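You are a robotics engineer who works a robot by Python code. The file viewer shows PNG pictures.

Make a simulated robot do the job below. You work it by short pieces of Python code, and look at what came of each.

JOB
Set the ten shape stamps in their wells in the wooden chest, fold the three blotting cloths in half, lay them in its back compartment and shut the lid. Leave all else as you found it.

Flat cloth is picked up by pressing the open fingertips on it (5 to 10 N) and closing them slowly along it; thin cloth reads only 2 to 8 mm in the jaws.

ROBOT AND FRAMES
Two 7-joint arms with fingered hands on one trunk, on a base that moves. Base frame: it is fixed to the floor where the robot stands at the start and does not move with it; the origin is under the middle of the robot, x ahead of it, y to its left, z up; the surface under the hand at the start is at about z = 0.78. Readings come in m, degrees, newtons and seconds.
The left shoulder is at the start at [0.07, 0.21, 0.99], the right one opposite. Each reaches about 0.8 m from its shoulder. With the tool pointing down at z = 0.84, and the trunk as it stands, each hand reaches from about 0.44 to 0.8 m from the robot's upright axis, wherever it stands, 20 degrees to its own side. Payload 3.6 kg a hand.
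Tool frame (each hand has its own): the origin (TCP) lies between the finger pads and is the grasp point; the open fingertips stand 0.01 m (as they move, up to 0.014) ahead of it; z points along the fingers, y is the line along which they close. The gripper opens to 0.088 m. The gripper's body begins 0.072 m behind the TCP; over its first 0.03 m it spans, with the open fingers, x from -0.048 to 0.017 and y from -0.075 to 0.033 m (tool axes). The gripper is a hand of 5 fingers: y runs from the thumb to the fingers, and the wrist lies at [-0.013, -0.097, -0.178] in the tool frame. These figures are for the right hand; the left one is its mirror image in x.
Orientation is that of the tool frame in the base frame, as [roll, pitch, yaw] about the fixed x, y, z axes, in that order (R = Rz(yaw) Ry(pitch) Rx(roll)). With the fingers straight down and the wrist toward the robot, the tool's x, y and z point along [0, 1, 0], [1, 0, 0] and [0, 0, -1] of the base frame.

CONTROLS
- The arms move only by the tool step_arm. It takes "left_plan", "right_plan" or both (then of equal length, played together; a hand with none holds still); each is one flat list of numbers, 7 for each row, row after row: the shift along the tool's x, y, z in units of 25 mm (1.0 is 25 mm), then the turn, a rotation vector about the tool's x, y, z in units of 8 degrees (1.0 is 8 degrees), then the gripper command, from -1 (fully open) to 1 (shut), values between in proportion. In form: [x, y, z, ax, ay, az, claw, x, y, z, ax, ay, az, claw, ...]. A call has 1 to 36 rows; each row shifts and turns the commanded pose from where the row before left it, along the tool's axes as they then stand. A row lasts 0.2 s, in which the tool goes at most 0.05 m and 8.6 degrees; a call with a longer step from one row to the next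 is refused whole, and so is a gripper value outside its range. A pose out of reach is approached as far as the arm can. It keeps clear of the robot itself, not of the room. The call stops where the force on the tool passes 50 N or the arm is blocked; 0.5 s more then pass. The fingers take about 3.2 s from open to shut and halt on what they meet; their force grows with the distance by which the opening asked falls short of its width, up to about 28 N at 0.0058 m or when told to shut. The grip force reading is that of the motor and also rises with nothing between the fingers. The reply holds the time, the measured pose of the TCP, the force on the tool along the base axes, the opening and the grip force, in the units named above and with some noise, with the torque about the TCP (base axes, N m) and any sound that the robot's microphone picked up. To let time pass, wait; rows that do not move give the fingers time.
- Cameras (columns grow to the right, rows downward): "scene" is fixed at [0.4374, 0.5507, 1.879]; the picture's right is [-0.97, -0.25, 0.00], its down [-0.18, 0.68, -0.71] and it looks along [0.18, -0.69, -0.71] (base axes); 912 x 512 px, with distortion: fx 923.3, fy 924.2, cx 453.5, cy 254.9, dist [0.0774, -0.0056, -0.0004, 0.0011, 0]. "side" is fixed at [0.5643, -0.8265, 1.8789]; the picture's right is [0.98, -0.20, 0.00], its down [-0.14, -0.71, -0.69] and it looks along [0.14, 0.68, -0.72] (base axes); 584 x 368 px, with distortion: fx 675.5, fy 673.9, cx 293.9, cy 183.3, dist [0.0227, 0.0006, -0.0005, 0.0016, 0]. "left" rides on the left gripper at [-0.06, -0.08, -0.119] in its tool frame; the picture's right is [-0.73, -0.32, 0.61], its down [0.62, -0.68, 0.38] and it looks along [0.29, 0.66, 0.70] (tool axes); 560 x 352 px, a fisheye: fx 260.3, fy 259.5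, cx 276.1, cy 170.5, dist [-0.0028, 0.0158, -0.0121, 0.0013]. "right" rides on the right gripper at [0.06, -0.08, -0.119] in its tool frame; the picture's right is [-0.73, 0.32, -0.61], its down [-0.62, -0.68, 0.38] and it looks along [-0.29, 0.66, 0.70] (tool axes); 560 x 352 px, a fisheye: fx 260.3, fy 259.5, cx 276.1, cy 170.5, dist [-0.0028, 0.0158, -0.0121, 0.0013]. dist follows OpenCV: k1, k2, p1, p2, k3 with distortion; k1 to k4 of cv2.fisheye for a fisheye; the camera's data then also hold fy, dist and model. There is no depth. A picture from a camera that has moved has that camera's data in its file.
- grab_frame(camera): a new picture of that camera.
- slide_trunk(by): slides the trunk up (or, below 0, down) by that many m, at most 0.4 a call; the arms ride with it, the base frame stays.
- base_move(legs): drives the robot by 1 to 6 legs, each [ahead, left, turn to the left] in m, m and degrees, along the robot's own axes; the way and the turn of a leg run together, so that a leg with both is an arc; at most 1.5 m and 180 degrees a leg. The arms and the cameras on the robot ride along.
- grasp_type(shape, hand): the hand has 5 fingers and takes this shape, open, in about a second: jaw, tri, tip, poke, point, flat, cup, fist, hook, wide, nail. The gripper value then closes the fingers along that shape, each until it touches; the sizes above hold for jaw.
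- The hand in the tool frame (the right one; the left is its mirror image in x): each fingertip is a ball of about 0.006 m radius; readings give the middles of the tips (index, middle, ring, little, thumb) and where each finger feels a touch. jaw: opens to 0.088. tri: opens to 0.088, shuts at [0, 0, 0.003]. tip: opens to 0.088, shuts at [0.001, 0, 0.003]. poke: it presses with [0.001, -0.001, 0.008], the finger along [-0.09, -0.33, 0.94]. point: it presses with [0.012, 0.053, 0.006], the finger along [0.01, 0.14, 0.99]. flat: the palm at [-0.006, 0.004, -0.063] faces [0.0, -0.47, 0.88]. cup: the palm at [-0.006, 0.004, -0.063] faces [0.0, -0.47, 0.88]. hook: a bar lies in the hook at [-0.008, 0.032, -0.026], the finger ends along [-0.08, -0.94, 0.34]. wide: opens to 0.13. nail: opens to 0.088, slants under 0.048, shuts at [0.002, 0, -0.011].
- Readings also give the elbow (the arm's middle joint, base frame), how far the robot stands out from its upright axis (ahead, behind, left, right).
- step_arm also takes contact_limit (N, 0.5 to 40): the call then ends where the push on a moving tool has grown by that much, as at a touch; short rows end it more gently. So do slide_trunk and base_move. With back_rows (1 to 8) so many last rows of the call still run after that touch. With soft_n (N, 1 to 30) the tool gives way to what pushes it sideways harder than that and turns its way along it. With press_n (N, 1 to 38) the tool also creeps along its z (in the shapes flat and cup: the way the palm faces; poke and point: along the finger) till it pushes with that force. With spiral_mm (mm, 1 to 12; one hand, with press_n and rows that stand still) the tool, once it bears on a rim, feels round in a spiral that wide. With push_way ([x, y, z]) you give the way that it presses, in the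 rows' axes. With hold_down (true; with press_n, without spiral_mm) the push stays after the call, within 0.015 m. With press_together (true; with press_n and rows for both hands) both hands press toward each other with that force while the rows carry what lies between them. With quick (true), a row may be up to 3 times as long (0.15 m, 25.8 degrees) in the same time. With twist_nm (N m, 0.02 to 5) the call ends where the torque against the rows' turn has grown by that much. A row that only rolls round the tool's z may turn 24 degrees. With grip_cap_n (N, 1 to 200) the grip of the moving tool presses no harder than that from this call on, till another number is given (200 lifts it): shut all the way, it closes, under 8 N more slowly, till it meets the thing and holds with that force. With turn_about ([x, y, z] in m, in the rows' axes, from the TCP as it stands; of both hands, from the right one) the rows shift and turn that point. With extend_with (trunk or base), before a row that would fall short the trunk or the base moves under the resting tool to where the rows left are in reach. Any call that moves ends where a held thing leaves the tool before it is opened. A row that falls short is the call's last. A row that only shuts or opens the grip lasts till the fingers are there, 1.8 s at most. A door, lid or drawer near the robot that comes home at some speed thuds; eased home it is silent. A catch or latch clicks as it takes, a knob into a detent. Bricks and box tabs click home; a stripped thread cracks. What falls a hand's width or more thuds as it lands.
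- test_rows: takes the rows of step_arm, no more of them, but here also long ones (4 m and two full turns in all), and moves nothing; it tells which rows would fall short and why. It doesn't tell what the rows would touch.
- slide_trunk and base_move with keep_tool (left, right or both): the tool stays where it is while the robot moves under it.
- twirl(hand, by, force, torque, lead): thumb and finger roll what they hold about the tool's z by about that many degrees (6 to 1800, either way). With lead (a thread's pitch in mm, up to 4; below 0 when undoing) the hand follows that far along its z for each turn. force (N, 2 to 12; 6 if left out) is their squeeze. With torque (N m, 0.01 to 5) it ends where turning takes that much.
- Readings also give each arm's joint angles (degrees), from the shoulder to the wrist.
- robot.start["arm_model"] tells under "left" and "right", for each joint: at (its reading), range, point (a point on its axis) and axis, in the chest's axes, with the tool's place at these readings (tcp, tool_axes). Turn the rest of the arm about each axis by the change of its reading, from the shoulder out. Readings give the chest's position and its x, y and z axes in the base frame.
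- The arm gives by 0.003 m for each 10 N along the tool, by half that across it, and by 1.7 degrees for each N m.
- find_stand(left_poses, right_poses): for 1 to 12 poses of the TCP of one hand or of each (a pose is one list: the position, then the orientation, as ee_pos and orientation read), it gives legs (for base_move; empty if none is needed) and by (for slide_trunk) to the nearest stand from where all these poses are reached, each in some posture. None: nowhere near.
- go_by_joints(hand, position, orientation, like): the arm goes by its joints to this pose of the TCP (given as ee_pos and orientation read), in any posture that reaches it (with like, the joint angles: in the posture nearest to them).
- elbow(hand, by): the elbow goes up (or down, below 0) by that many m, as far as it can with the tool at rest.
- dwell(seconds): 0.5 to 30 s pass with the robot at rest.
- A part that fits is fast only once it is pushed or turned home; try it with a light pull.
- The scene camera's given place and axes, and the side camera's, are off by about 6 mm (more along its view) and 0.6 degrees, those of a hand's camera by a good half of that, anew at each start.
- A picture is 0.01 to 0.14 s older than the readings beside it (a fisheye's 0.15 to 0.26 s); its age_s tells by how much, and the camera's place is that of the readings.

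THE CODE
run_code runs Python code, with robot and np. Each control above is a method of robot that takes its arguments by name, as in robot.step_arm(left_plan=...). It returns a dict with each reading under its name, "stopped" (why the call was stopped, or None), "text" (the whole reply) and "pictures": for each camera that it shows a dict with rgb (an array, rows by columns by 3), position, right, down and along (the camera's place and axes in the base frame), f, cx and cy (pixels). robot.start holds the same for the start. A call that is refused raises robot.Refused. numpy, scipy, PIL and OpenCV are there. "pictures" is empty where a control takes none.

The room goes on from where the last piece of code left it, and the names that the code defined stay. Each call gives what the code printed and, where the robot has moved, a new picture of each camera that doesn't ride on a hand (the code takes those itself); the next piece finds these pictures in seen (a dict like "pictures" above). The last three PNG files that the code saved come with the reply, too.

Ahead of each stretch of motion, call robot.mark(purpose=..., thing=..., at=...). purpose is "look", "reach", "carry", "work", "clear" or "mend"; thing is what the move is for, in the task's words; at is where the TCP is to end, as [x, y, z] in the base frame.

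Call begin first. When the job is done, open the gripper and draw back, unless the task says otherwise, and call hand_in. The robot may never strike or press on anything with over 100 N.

Request:
begin()

```text
The code runs in /workdir/runs/start0.
t: 0.0
left_ee_pos: [0.5801, 0.0439, 1.191]
left_orientation: [180.0, -0.1, 90.0]
left_ft_force: [0.0, 0.0, 0.0]
left_wrist_torque: [0.0, 0.0, 0.0]
left_width: 0.0877
left_finger_force: 0.0
left_shape: jaw
left_fingertips: [[-0.0057, 0.0493, 0.0015], [0.009, 0.0506, 0.0022], [0.0229, 0.0491, 0.0003], [0.036, 0.0487, -0.0156], [0.0001, -0.0496, 0.0011]]
left_joint angles: [148.9, -2.7, -140.7, 41.5, 144.0, -78.2, 27.7]
left_elbow: [0.247, 0.177, 1.24]
right_ee_pos: [0.4673, -0.31, 1.1394]
right_orientation: [-179.9, 0.0, 90.0]
right_ft_force: [0.0, 0.0, 0.0]
right_wrist_torque: [0.0, 0.0, 0.0]
right_width: 0.0877
right_finger_force: 0.0
right_shape: jaw
right_fingertips: [[0.005, 0.0491, 0.0019], [-0.0089, 0.0498, 0.0029], [-0.0239, 0.0511, 0.0003], [-0.0358, 0.0482, -0.0157], [-0.0002, -0.0496, 0.0006]]
right_joint angles: [-5.0, 134.1, 33.4, 92.0, -58.1, 73.6, -154.8]
right_elbow: [0.114, -0.42, 1.212]
trunk travel left (down, up): [-0.525, 0.415]
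robot x, y, heading: [0.0024, 0.0035, 0.2]
stands out: [0.64, 0.27, 0.27, 0.5]
chest position: [0.0023, -0.0012, 0.9896]
chest axes: [[1.0, 0.0, -0.0023], [0.0, 1.0, 0.0012], [0.0023, -0.0012, 1.0]]
at 0 s; pictures: scene, side
```

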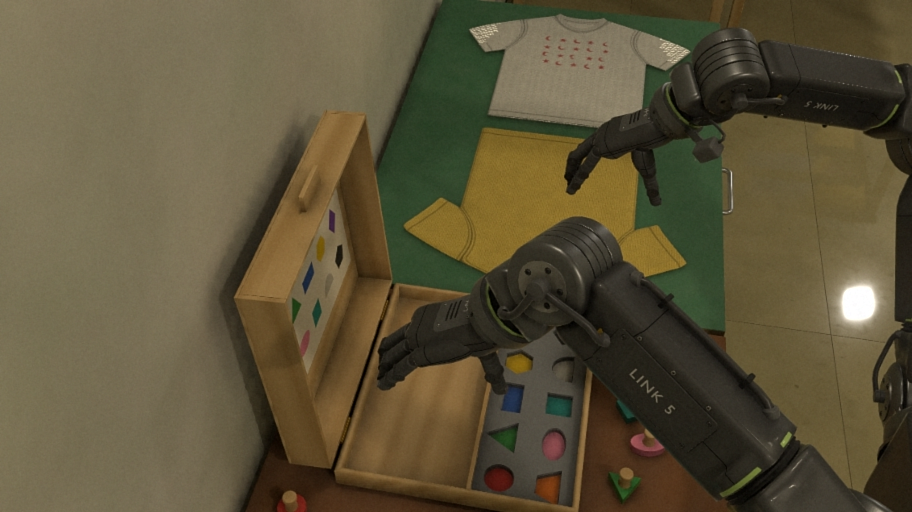

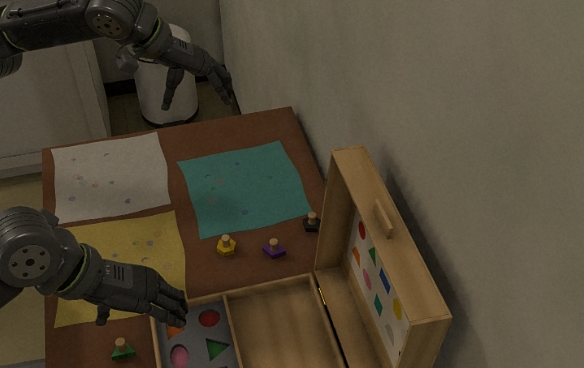

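```python
import cv2, json
from PIL import Image
print(robot.start.keys())
P={}
for c in ['scene','side','left','right']:
    r=robot.grab_frame(camera=c)
    p=r['pictures'][c]; P[c]=p
    print(c,{k:v for k,v in p.items() if k!='rgb'})
def save(im,name,s=2):
    Image.fromarray(cv2.resize(im,None,fx=s,fy=s,interpolation=cv2.INTER_CUBIC)).save(name)
save(P['scene']['rgb'],'scene0.png',2)
save(P['side']['rgb'],'side0.png',3)
save(np.vstack([P['left']['rgb'],P['right']['rgb']]),'hands0.png',2)
print(robot.start['arm_model'])
```

```text
dict_keys(['stopped', 'text', 't', 'left_ee_pos', 'left_orientation', 'left_ft_force', 'left_wrist_torque', 'left_width', 'left_finger_force', 'left_shape', 'left_fingertips', 'left_joint angles', 'left_elbow', 'right_ee_pos', 'right_orientation', 'right_ft_force', 'right_wrist_torque', 'right_width', 'right_finger_force', 'right_shape', 'right_fingertips', 'right_joint angles', 'right_elbow', 'trunk travel left (down, up)', 'robot x, y, heading', 'stands out', 'chest position', 'chest axes', 'pictures', 'arm_model'])
scene {'position': array([0.4374, 0.5507, 1.879 ]), 'right': array([-0.9673, -0.2537,  0.    ]), 'down': array([-0.1791,  0.6826, -0.7085]), 'along': array([ 0.1798, -0.6853, -0.7057]), 'f': 923.3, 'cx': 453.5, 'cy': 254.9, 'fy': 924.2, 'dist': array([ 0.0774, -0.0056, -0.0004,  0.0011,  0.    ]), 'model': 'radial', 'age_s': 0.03}
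side {'position': array([ 0.5643, -0.8265,  1.8789]), 'right': array([ 0.9799, -0.1997,  0.    ]), 'down': array([-0.1442, -0.7078, -0.6915]), 'along': array([ 0.1381,  0.6776, -0.7224]), 'f': 675.5, 'cx': 293.9, 'cy': 183.3, 'fy': 673.9, 'dist': array([ 0.0227,  0.0006, -0.0005,  0.0016,  0.    ]), 'model': 'radial', 'age_s': 0.05}
left {'position': array([ 0.4999, -0.0168,  1.3098]), 'right': array([-0.3223, -0.7252, -0.6084]), 'down': array([-0.6814,  0.624 , -0.3827]), 'along': array([ 0.6571,  0.2911, -0.6952]), 'f': 260.3, 'cx': 276.1, 'cy': 170.5, 'fy': 259.5, 'dist': array([-0.0028,  0.0158, -0.0121,  0.0013]), 'model': 'fisheye', 'age_s': 0.188}
right {'position': array([ 0.388 , -0.2504,  1.2592]), 'right': array([ 0.3229, -0.7267,  0.6063]), 'down': array([-0.6817, -0.6229, -0.3836]), 'along': array([ 0.6565, -0.2895, -0.6966]), 'f': 260.3, 'cx': 276.1, 'cy': 170.5, 'fy': 259.5, 'dist': array([-0.0028,  0.0158, -0.0121,  0.0013]), 'model': 'fisheye', 'age_s': 0.191}
{'left': {'at': [148.93, -2.7, -140.68, 41.53, 144.04, -78.16, 27.73], 'range': [[-66.0, 170.0], [-23.0, 147.0], [-147.0, 147.0], [2.0, 144.0], [-164.0, 164.0], [-81.0, 81.0], [-172.0, 172.0]], 'point': [[0.0677, 0.1435, 0.0001], [0.0677, 0.2115, 0.0001], [0.115, 0.2072, 0.0789], [0.2441, 0.1789, 0.2506], [0.3158, 0.1495, 0.31], [0.477, 0.0595, 0.3816], [0.5103, 0.0594, 0.3378]], 'axis': [[0.0, -1.0, 0.0012], [-0.8578, 0.0006, 0.514], [-0.5135, 0.0461, -0.8569], [0.5622, 0.7725, -0.2954], [-0.8142, 0.4545, -0.3613], [-0.37, -0.8857, -0.2802], [-0.6049, 0.0008, 0.7963]], 'slides': [False, False, False, False, False, False, False], 'tcp': [0.5746, 0.0467, 0.2041], 'tool_axes': [[-0.0005, 1.0, -0.0014], [1.0, 0.0005, 0.0039], [0.0039, -0.0014, -1.0]]}, 'right': {'at': [-4.95, 134.08, 33.42, 92.03, -58.12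, 73.59, -154.81], 'range': [[-66.0, 170.0], [-23.0, 147.0], [-147.0, 147.0], [2.0, 144.0], [-164.0, 164.0], [-81.0, 81.0], [-172.0, 172.0]], 'point': [[0.0677, -0.1412, 0.0005], [0.0677, -0.2091, 0.0006], [0.0731, -0.2752, 0.0644], [0.1108, -0.4181, 0.2229], [0.1938, -0.4005, 0.2713], [0.3646, -0.3195, 0.3304], [0.3978, -0.3196, 0.2866]], 'axis': [[0.0, -1.0, 0.0012], [-0.9965, 0.0001, 0.0841], [0.0585, -0.7176, 0.694], [-0.4984, 0.5814, 0.6431], [0.8624, 0.4087, 0.2988], [-0.3389, 0.9045, -0.259], [0.6044, -0.0017, -0.7967]], 'slides': [False, False, False, False, False, False, False], 'tcp': [0.462, -0.3073, 0.1529], 'tool_axes': [[0.0002, 1.0, -0.0019], [1.0, -0.0002, 0.0032], [0.0032, -0.0019, -1.0]]}}
at 0 s; pictures: scene0.png, side0.png, hands0.png
```

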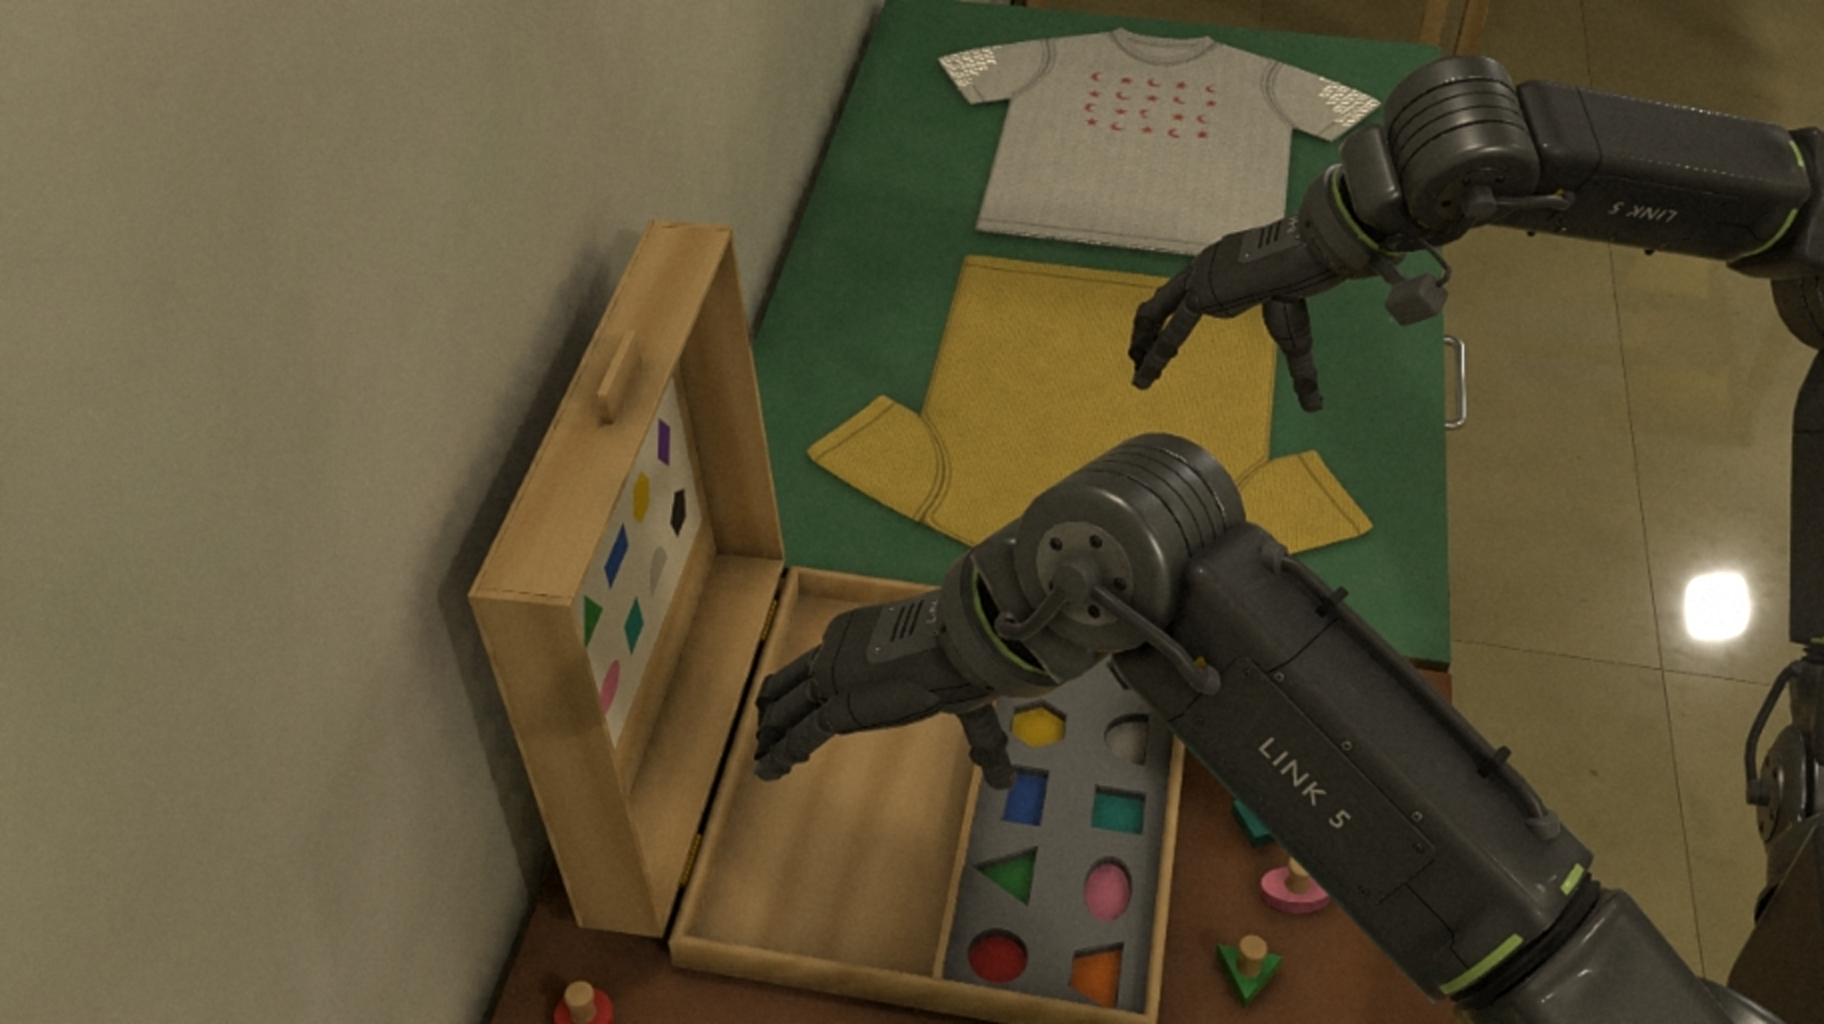

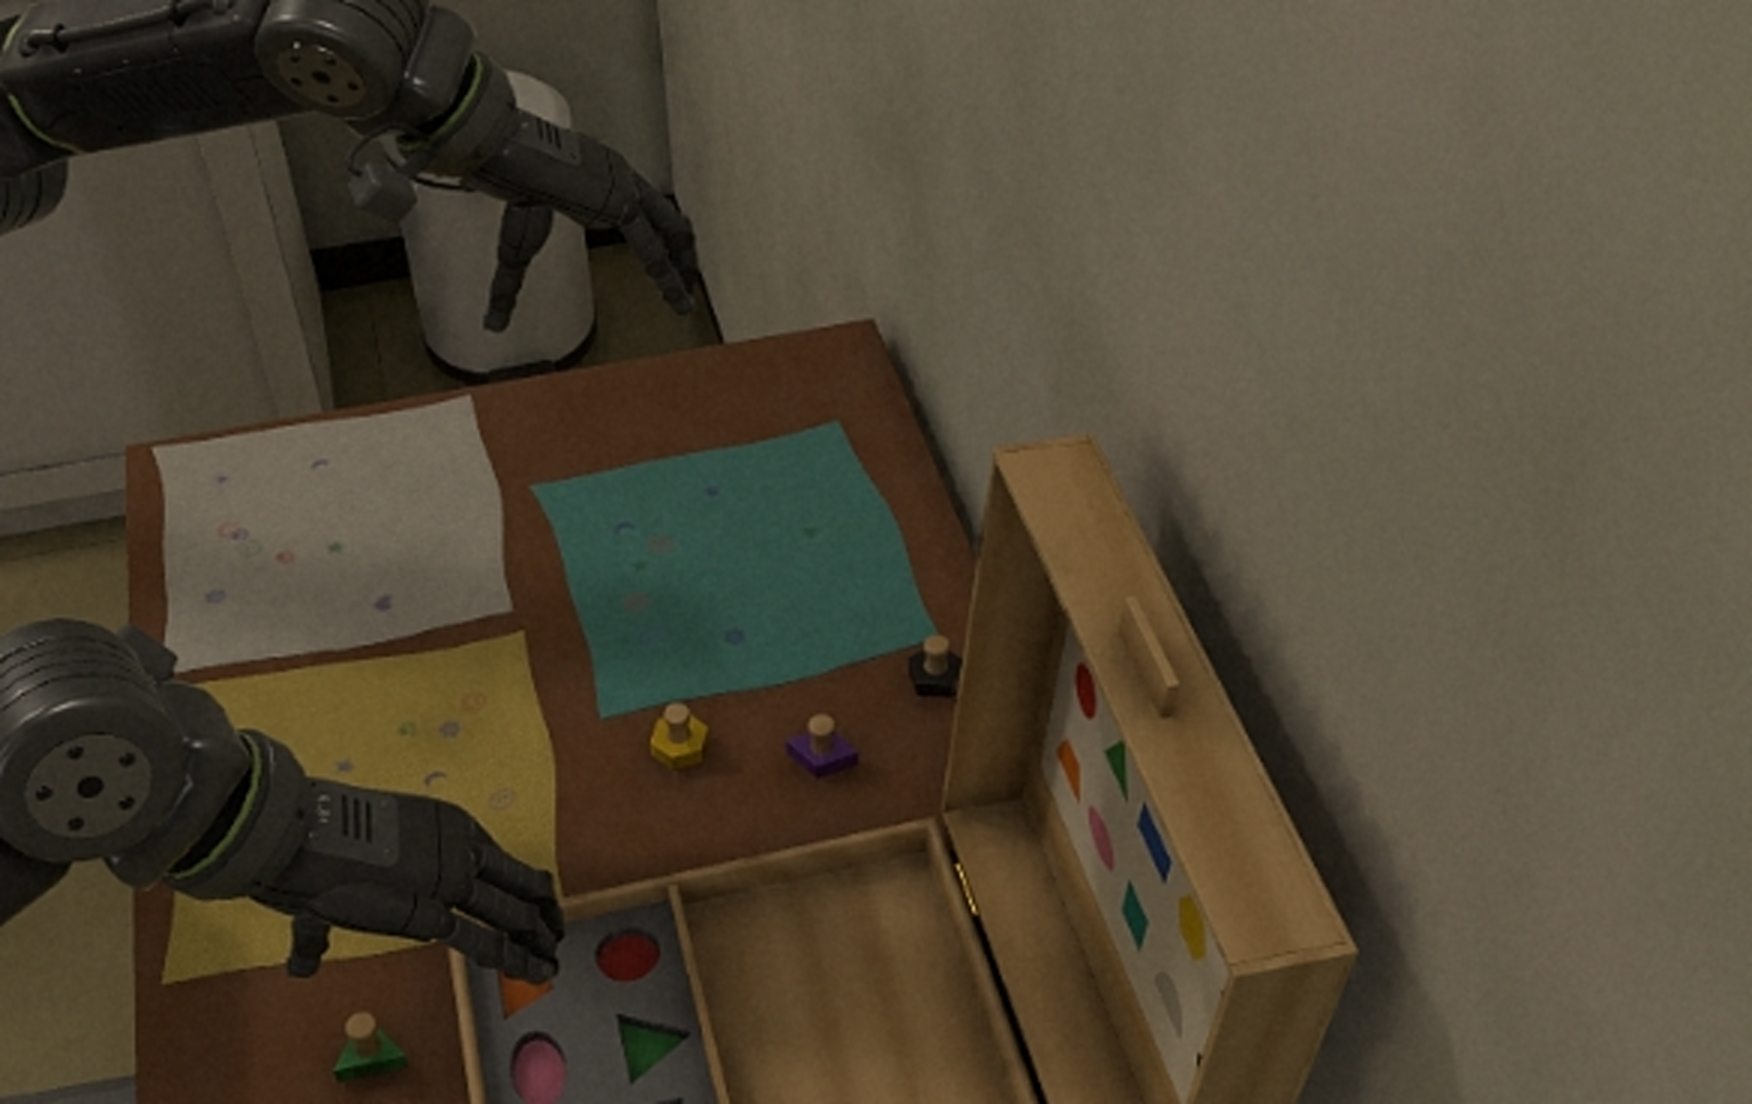

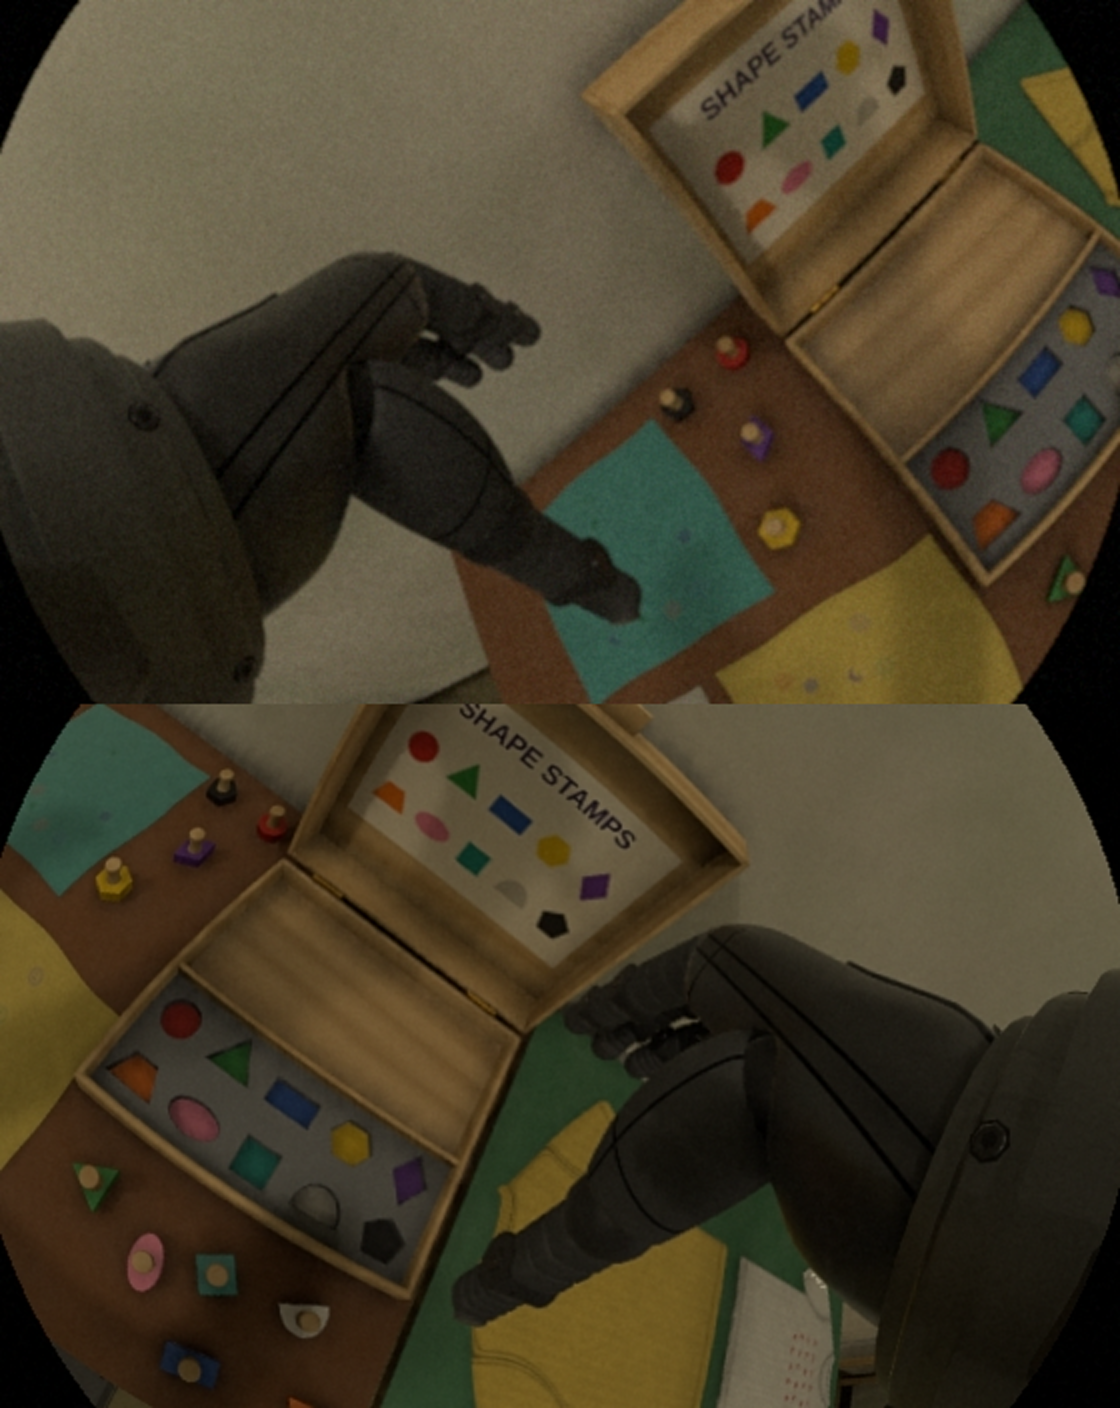

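```python
import time, datetime
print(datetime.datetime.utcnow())
from scipy.spatial.transform import Rotation as Rot
def camR(p):
    R=np.array([p['right'],p['down'],p['along']],float)
    U,_,Vt=np.linalg.svd(R); return U@Vt
def proj(p,X):
    X=np.asarray(X,float); sh=X.shape[:-1]
    Xc=(X.reshape(-1,3)-p['position'])@camR(p).T
    d=p['dist']
    if p['model']=='fisheye':
        r=np.hypot(Xc[:,0],Xc[:,1])+1e-12; th=np.arctan2(r,Xc[:,2])
        thd=th*(1+d[0]*th**2+d[1]*th**4+d[2]*th**6+d[3]*th**8)
        x=thd*Xc[:,0]/r; y=thd*Xc[:,1]/r
        bad=th>1.45
    else:
        a=Xc[:,0]/Xc[:,2]; b=Xc[:,1]/Xc[:,2]; r2=a*a+b*b
        k=1+d[0]*r2+d[1]*r2**2+d[4]*r2**3
        x=a*k+2*d[2]*a*b+d[3]*(r2+2*a*a); y=b*k+d[2]*(r2+2*b*b)+2*d[3]*a*b
        bad=(Xc[:,2]<0)|(r2>1.5)
    uv=np.stack([p['f']*x+p['cx'],p['fy']*y+p['cy']],-1); uv[bad]=-1000
    return uv.reshape(sh+(2,))
def ray(p,uv):
    uv=np.asarray(uv,float).reshape(-1,2)
    K=np.array([[p['f'],0,p['cx']],[0,p['fy'],p['cy']],[0,0,1]])
    if p['model']=='fisheye':
        d=p['dist']; x=(uv[:,0]-p['cx'])/p['f']; y=(uv[:,1]-p['cy'])/p['fy']; thd=np.hypot(x,y)+1e-12; th=thd.copy()
        for i in range(20):
            th=thd/(1+d[0]*th**2+d[1]*th**4+d[2]*th**6+d[3]*th**8)
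        v=np.stack([np.sin(th)*x/thd,np.sin(th)*y/thd,np.cos(th)],-1)
    else:
        u=cv2.undistortPoints(uv.reshape(-1,1,2),K,np.array(p['dist'],float)).reshape(-1,2)
        v=np.c_[u,np.ones(len(u))]; v/=np.linalg.norm(v,axis=1,keepdims=True)
    return v@camR(p)
def onz(p,uv,z):
    v=ray(p,uv); t=(z-p['position'][2])/v[:,2]
    return np.squeeze(p['position']+v*t[:,None])
def tri(obs):
    A=np.zeros((3,3)); b=np.zeros(3); L=[]
    for p,uv in obs:
        v=ray(p,uv)[0]; M=np.eye(3)-np.outer(v,v); A+=M; b+=M@p['position']; L.append((M,p['position']))
    X=np.linalg.solve(A,b)
    return X,[round(float(np.linalg.norm(M@(X-c))),4) for M,c in L]
def ortho(p,z,x0,x1,y0,y1,res=0.001,grid=0.05,gain=1.0):
    # picture: up = +x, left = +y
    xs=np.arange(x1,x0-1e-9,-res); ys=np.arange(y1,y0-1e-9,-res)
    X,Y=np.meshgrid(xs,ys,indexing='ij')
    uv=proj(p,np.stack([X,Y,np.full_like(X,z)],-1)).astype(np.float32)
    im=cv2.remap(p['rgb'],uv[...,0],uv[...,1],cv2.INTER_CUBIC)
    im=np.clip(im.astype(float)*gain,0,255).astype(np.uint8)
    if grid:
        ov=im.copy()
        for gx in np.arange(np.ceil(x0/grid)*grid,x1,grid):
            r=int(round((x1-gx)/res)); cv2.line(ov,(0,r),(im.shape[1],r),(255,255,255),1)
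        for gy in np.arange(np.ceil(y0/grid)*grid,y1,grid):
            c=int(round((y1-gy)/res)); cv2.line(ov,(c,0),(c,im.shape[0]),(255,255,255),1)
        im=cv2.addWeighted(im,0.75,ov,0.25,0)
        for gx in np.arange(np.ceil(x0/grid)*grid,x1,grid):
            r=int(round((x1-gx)/res)); cv2.putText(im,'%.2f'%gx,(2,r-2),0,0.4,(255,255,0),1)
        for gy in np.arange(np.ceil(y0/grid)*grid,y1,grid):
            c=int(round((y1-gy)/res)); cv2.putText(im,'%.2f'%gy,(c+2,12),0,0.4,(255,255,0),1)
    return im
def sv(im,name): Image.fromarray(im).save(name)
def avg(c,n=8):
    L=[robot.grab_frame(camera=c)['pictures'][c] for i in range(n)]
    p=dict(L[-1]); p['rgb']=np.mean([q['rgb'].astype(float) for q in L],0).round().astype(np.uint8)
    for k in ['position','right','down','along']: p[k]=np.mean([q[k] for q in L],0)
    return p
P0={c:avg(c) for c in ['scene','side','left','right']}
sv(ortho(P0['side'],0.78,0.2,1.0,-0.45,0.75,0.001,gain=1.5),'o1.png')
sv(ortho(P0['right'],0.78,0.2,1.0,-0.45,0.75,0.001,gain=1.5),'o2.png')
sv(ortho(P0['left'],0.78,0.2,1.0,-0.45,0.75,0.001,gain=1.5),'o3.png')
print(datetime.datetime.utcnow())
```

```text
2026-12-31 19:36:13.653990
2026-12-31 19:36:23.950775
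at 0 s; pictures: o1.png, o2.png, o3.png
```

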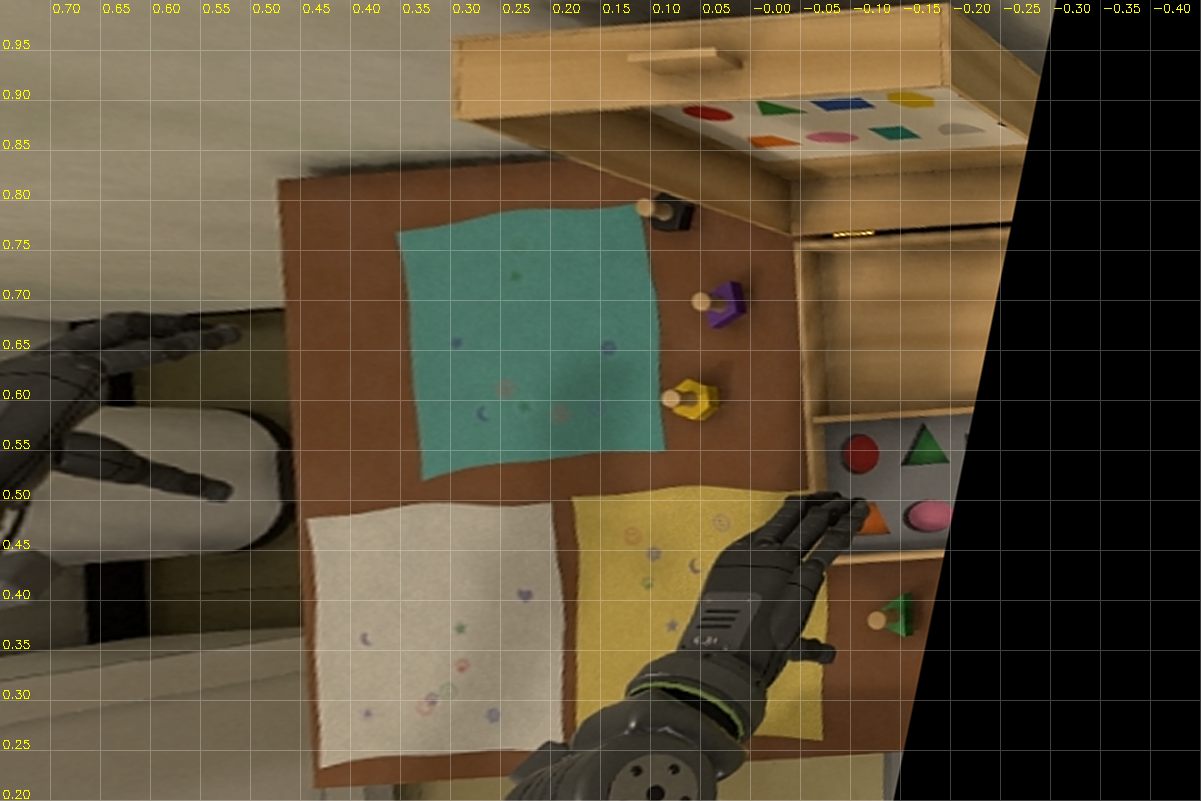

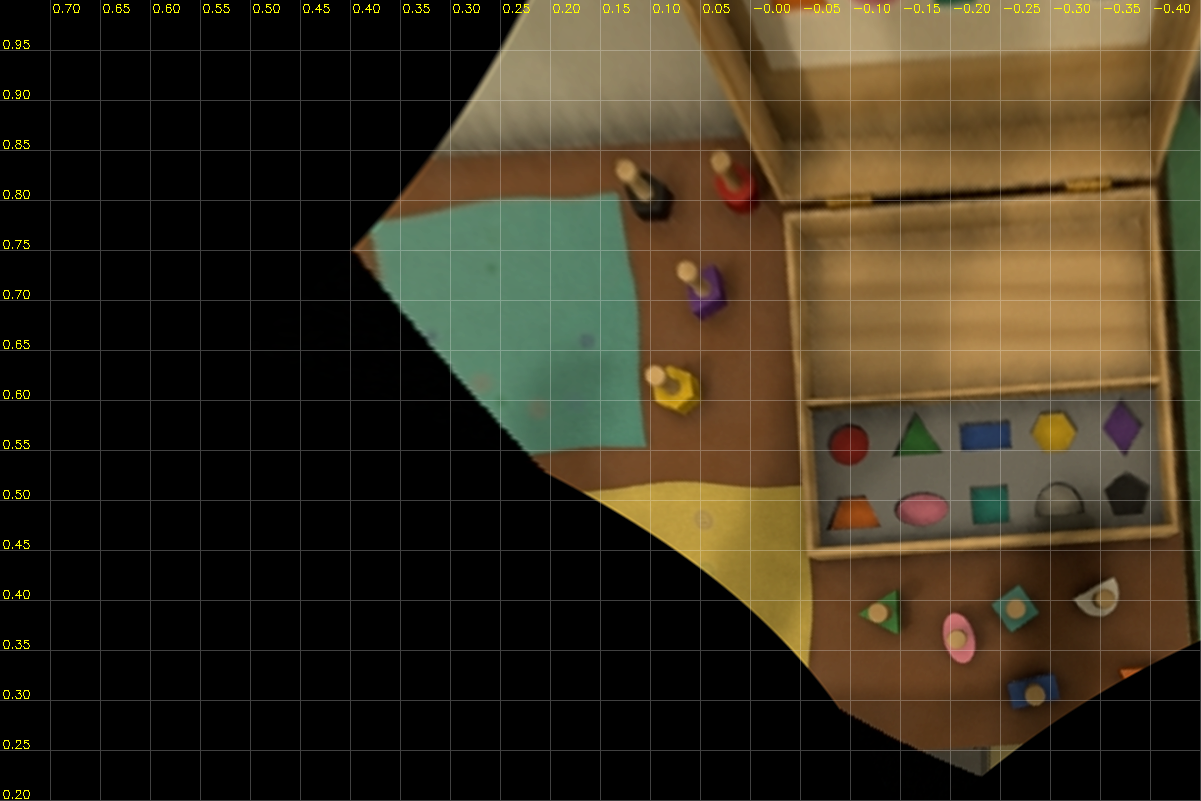

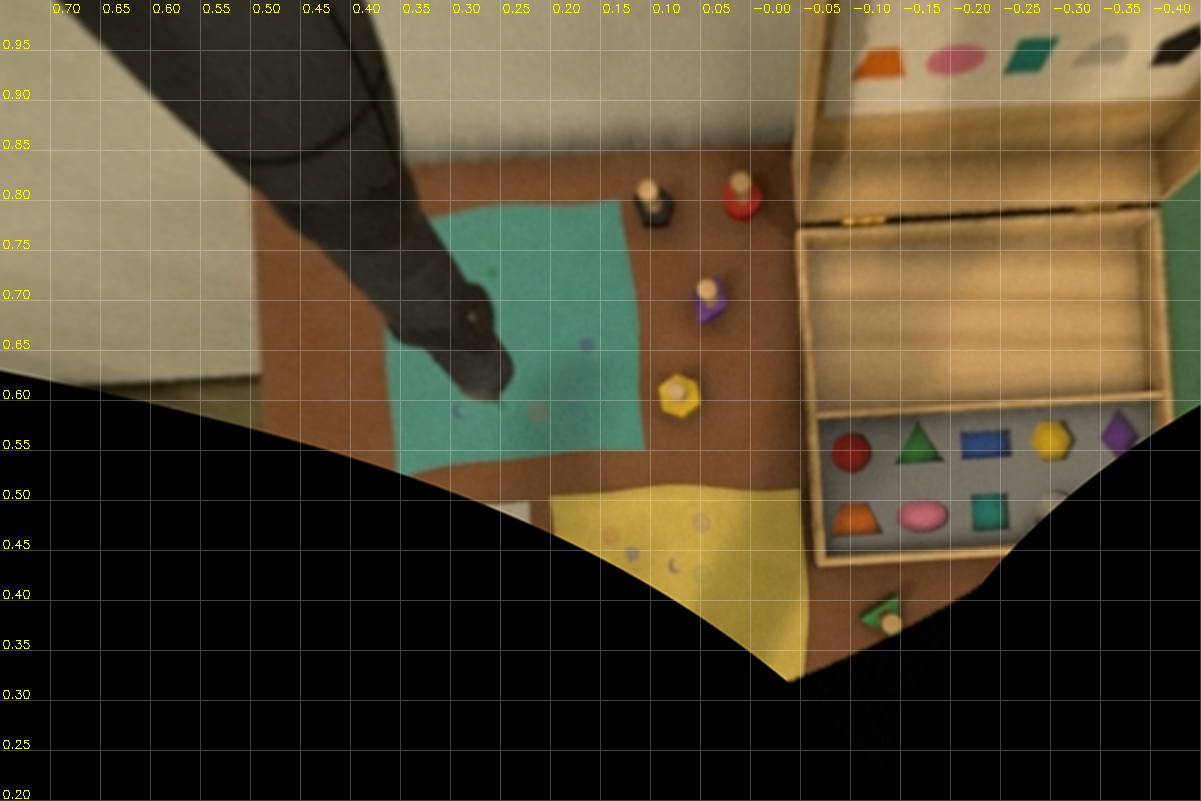

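```python
def crop(p,u0,v0,u1,v1,s=4,gain=1.4,tick=20):
    im=p['rgb'] if isinstance(p,dict) else p
    im=im[v0:v1,u0:u1]
    im=cv2.resize(im,None,fx=s,fy=s,interpolation=cv2.INTER_CUBIC)
    im=np.clip(im.astype(float)*gain,0,255).astype(np.uint8).copy()
    if tick:
        for u in range((u0//tick+1)*tick,u1,tick):
            x=int((u-u0+0.5)*s); cv2.line(im,(x,0),(x,8),(0,255,255),1); cv2.putText(im,str(u),(x-10,20),0,0.38,(0,255,255),1)
        for v in range((v0//tick+1)*tick,v1,tick):
            y=int((v-v0+0.5)*s); cv2.line(im,(0,y),(8,y),(0,255,255),1); cv2.putText(im,str(v),(10,y+4),0,0.38,(0,255,255),1)
    return im
sv(crop(P0['right'],0,0,300,352,4),'a.png')
sv(crop(P0['left'],280,0,560,352,4),'b.png')
sv(crop(P0['scene'],220,260,700,512,3),'c.png')
```

```text
at 0 s; pictures: a.png, b.png, c.png
```

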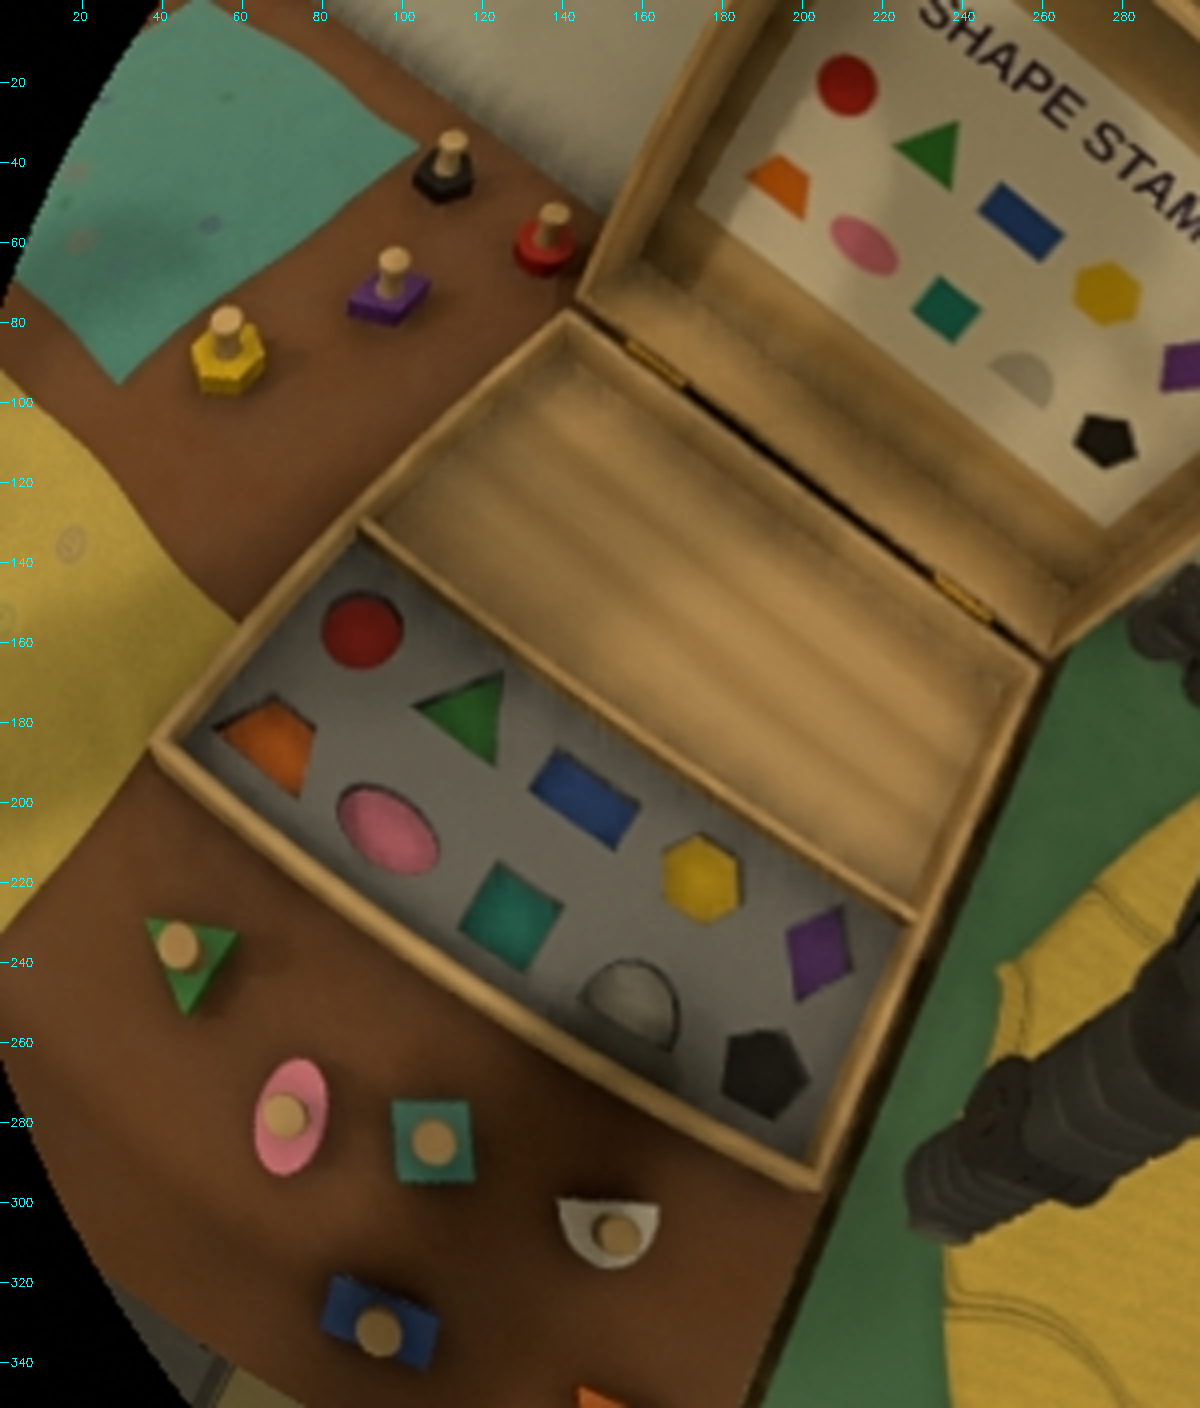

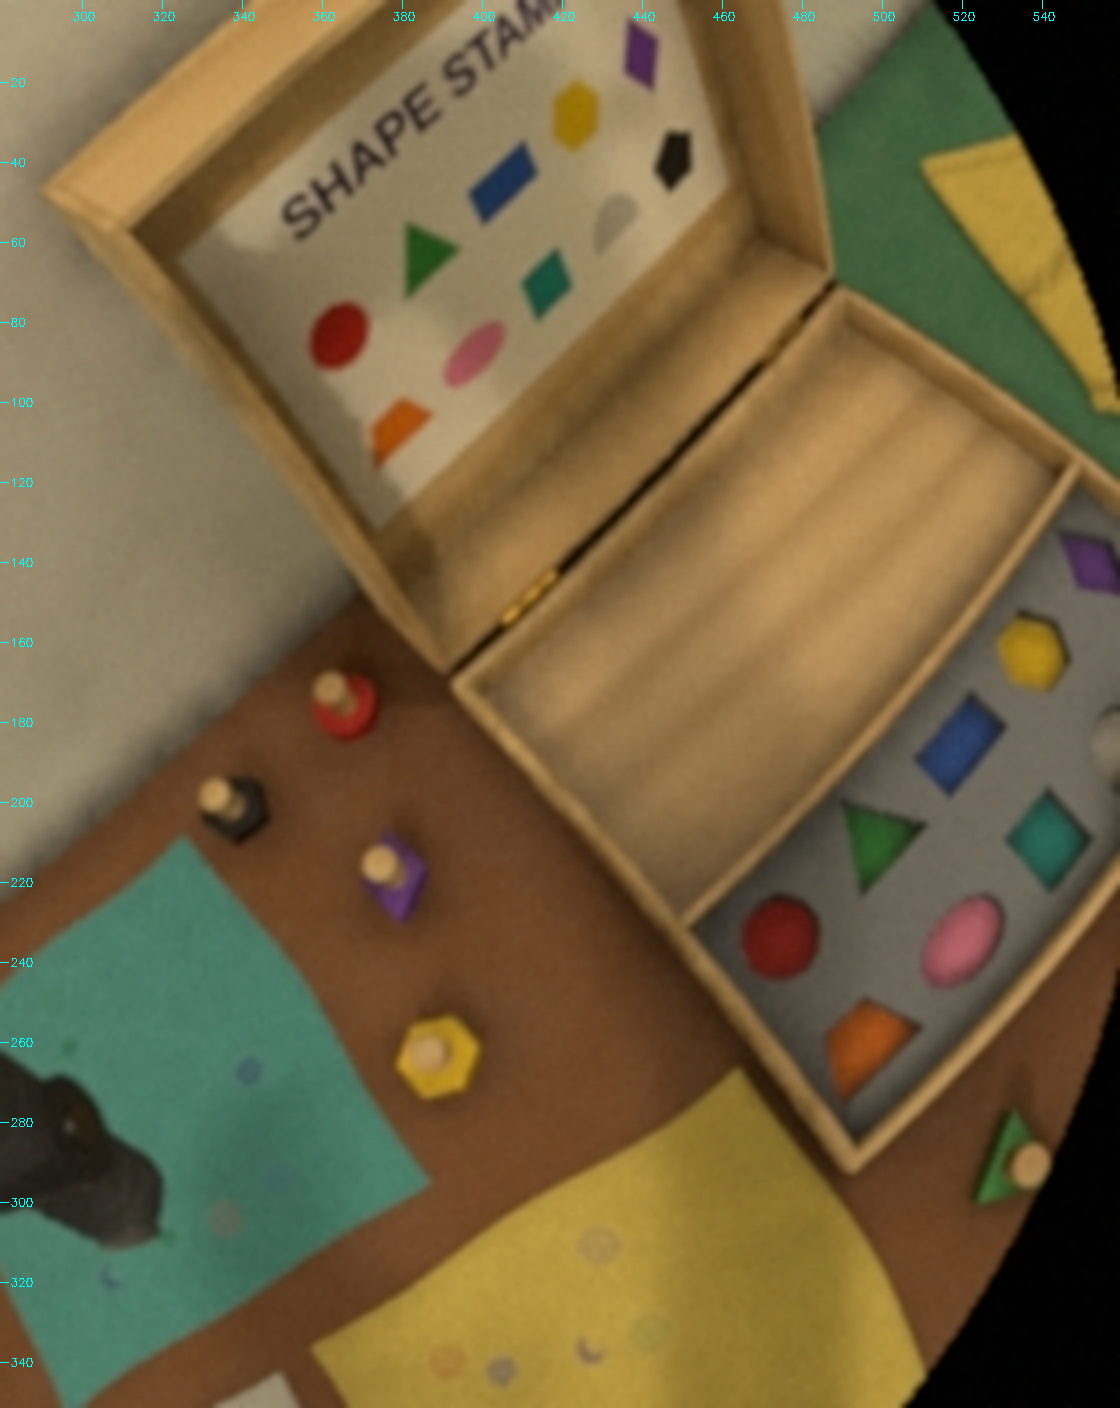

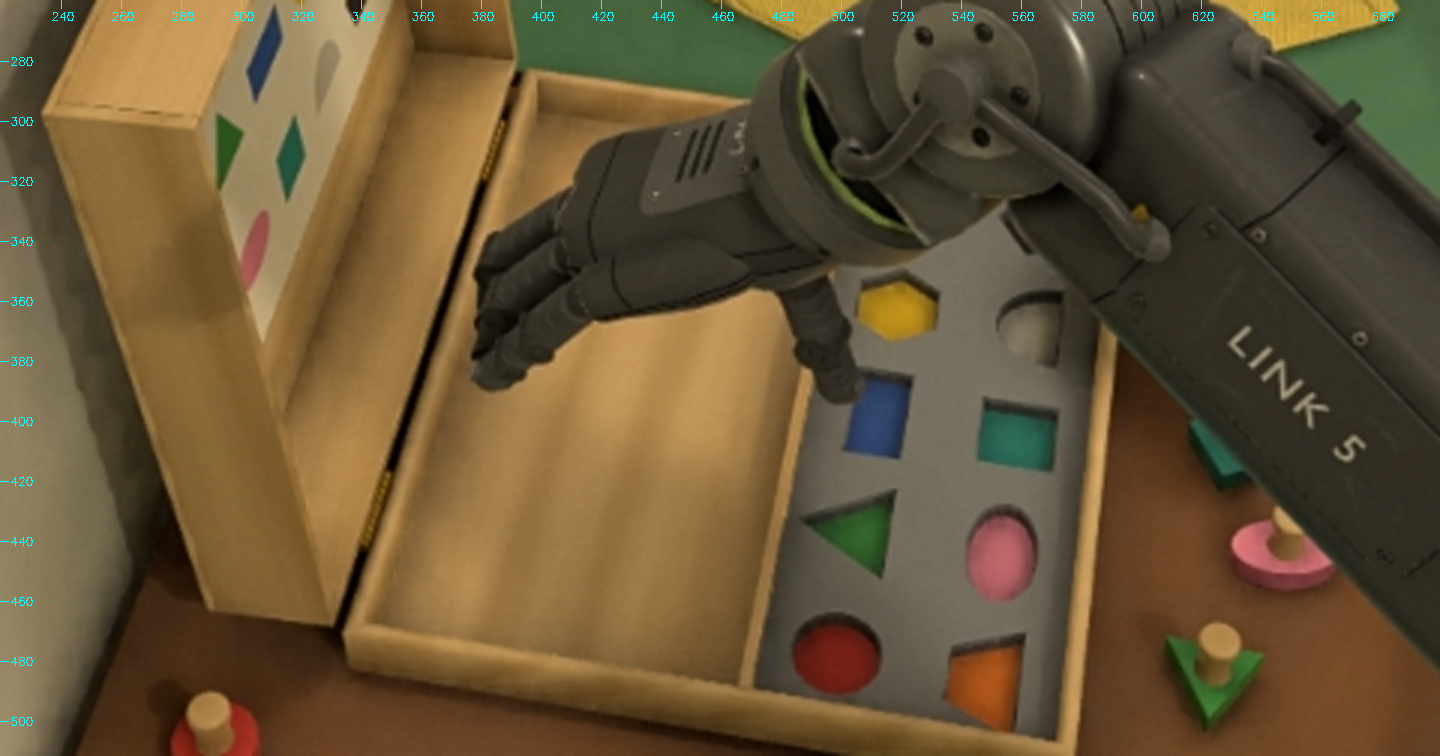

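```python
from scipy.optimize import least_squares
def cv_(u0,v0,s,d): return {k:(u0+x/s-0.5,v0+y/s-0.5) for k,(x,y) in d.items()}
OB={}
OB['right']=cv_(0,0,4,dict(ky=(227,321),kp=(395,261),kk=(453,141),kr=(554,214),kg=(178,946),
 lr=(847,85),lg=(934.7,153.3),lb=(1020,222),ly=(1107,293),lp=(864,245),lt=(946,310),lk=(1106,440),
 tc1=(420,146),tc2=(119,385),spot=(210,224),smi=(71,545),
 ga=(503,672),gl=(413,706),gr=(497,768),bfl=(560,748),bfr=(641,803),bnr=(615,851),bnl=(529,794),
 tfl=(499,861),tfr=(564,906),tnr=(525,971),tnl=(458,927),ofl=(274,694),ofr=(317,727),onr=(299,798),onl=(212,729),
 cfl=(568,309),cfr=(1046,670),cnl=(150,742)))
OB['left']=cv_(280,0,4,dict(ky=(429,1053),kp=(379,862),kk=(215,795),kr=(329,688),kg=(1030,1165),
 lr=(339,336),lg=(424.7,256.3),lb=(503,183),ly=(576,116),lp=(474,354),lt=(546,285),lk=(675,160),
 tc1=(185,836),tc2=(431,1183),spot=(249,1071),smi=(599,1245),
 ga=(840,798),gl=(863,896),gr=(927,824),bfl=(915,760),bfr=(972,692),bnr=(1005,728),bnl=(951,797),
 tfl=(1005,841),tfr=(1049,789),tnr=(1093,839),tnl=(1050,892),ofl=(824,1040),ofr=(866,998),onr=(921,1026),onl=(843,1100),
 cfl=(450,685),cfr=(841,284),cnl=(852,1175)))
OB['scene']=cv_(220,260,3,dict(kg=(1219,638),kr=(208,707),lb=(264,53),lt=(291,158),ga=(803,521),gl=(882,578),gr=(896,490),
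 bfl=(843,453),bnl=(901,459),bnr=(914,375),tfl=(977,466),tfr=(982,397),tnr=(1059,403),tnl=(1053,471),ofr=(949,650),onr=(1026,633),ofl=(943,700),cfl=(344,633),cfr=(525,70)))
OB['scene'].update(cv_(0,0,2,dict(ly=(641,497),lk=(678,512))))
OB['side']=cv_(0,0,3,dict(ky=(677,714),kp=(821,725),kk=(936,646),kg=(361,1024),lr=(1086,690),lp=(1101,839),lb=(1155,843),lt=(1135,916),ly=(1193,927),
 tc1=(935,632),tc2=(602,717),spot=(735,637),smi=(502,798),ga=(689,1032),gl=(617,1014),gr=(631,1083),cfl=(938,820)))
def adj(p,d):
    q=dict(p); R=camR(p); dR=Rot.from_rotvec(d[3:]).as_matrix()
    R2=dR@R  # in camera axes
    q['position']=p['position']+R.T@d[:3]; q['right'],q['down'],q['along']=R2
    return q
cams=list(OB); names=sorted({k for c in cams for k in OB[c]})
X0=np.array([tri([(P0[c],OB[c][n]) for c in cams if n in OB[c]])[0] for n in names])
sig={'scene':[.004,.004,.008]+[np.radians(.4)]*3,'side':[.004,.004,.008]+[np.radians(.4)]*3,'left':[.002]*3+[np.radians(.22)]*3,'right':[.002]*3+[np.radians(.22)]*3}
def res(v):
    r=[]
    X=v[24:].reshape(-1,3)
    for i,c in enumerate(cams):
        d=v[6*i:6*i+6]; q=adj(P0[c],d); r+=list(d/np.array(sig[c]))
        idx=[names.index(n) for n in OB[c]]
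        r+=list(((proj(q,X[idx])-np.array(list(OB[c].values())))/0.4).ravel())
    return np.array(r)
s=least_squares(res,np.r_[np.zeros(24),X0.ravel()],loss='soft_l1',x_scale=0.001)
np.set_printoptions(precision=4,suppress=True,linewidth=160)
print(np.sqrt(np.mean(s.fun**2)))
DC={c:s.x[6*i:6*i+6] for i,c in enumerate(cams)}
for c in cams: print(c,DC[c][:3]*1000,np.degrees(DC[c][3:]))
XB=dict(zip(names,s.x[24:].reshape(-1,3)))
for n in names: print(n,XB[n])
sv(crop(P0['scene'],590,400,680,512,10,tick=10),'a.png')
sv(crop(P0['side'],200,200,330,270,10,tick=10),'b.png')
```

```text
0.7426147574561602
right [-2.1043  0.981   1.4655] [ 0.1029  0.253  -0.2497]
left [-0.754  -2.1802 -4.0751] [-0.0633  0.0096  0.3223]
scene [-1.2551  5.2224  4.421 ] [ 0.0793 -0.0574  0.1   ]
side [-0.0569 -2.9888 -2.764 ] [-0.5602  0.0792  0.1139]
bfl [ 0.5678 -0.2096  0.7945]
bfr [ 0.569  -0.2551  0.8019]
bnl [ 0.5406 -0.2117  0.7964]
bnr [ 0.5439 -0.2581  0.7993]
cfl [ 0.7565 -0.0486  0.8119]
cfr [ 0.7814 -0.3945  0.8093]
cnl [ 0.4387 -0.069   0.814 ]
ga [ 0.5775 -0.1658  0.7982]
gl [ 0.5358 -0.145   0.7988]
gr [ 0.5393 -0.1929  0.7984]
kg [ 0.3867 -0.1366  0.8236]
kk [0.7871 0.0908 0.8226]
kp [0.6959 0.0354 0.8232]
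kr [0.796  0.0052 0.8225]
ky [0.6011 0.0636 0.8241]
lb [ 0.8375 -0.2151  0.9879]
lg [ 0.8348 -0.1601  0.987 ]
lk [ 0.8406 -0.3271  0.9195]
lp [ 0.8284 -0.1598  0.9206]
lr [ 0.8297 -0.1036  0.9885]
lt [ 0.8325 -0.2152  0.9201]
ly [ 0.8411 -0.2709  0.9881]
ofl [ 0.4968 -0.0921  0.7977]
ofr [ 0.4993 -0.1176  0.797 ]
onl [ 0.4661 -0.0833  0.8009]
onr [ 0.4691 -0.1327  0.7997]
smi [0.4778 0.0446 0.7868]
spot [0.6535 0.1583 0.7879]
tc1 [0.7944 0.1256 0.7939]
tc2 [0.5504 0.1009 0.7874]
tfl [ 0.5062 -0.2191  0.7949]
tfr [ 0.5081 -0.2536  0.8007]
tnl [ 0.4712 -0.2214  0.7992]
tnr [ 0.4736 -0.2551  0.8051]
at 0 s; pictures: a.png, b.png
```

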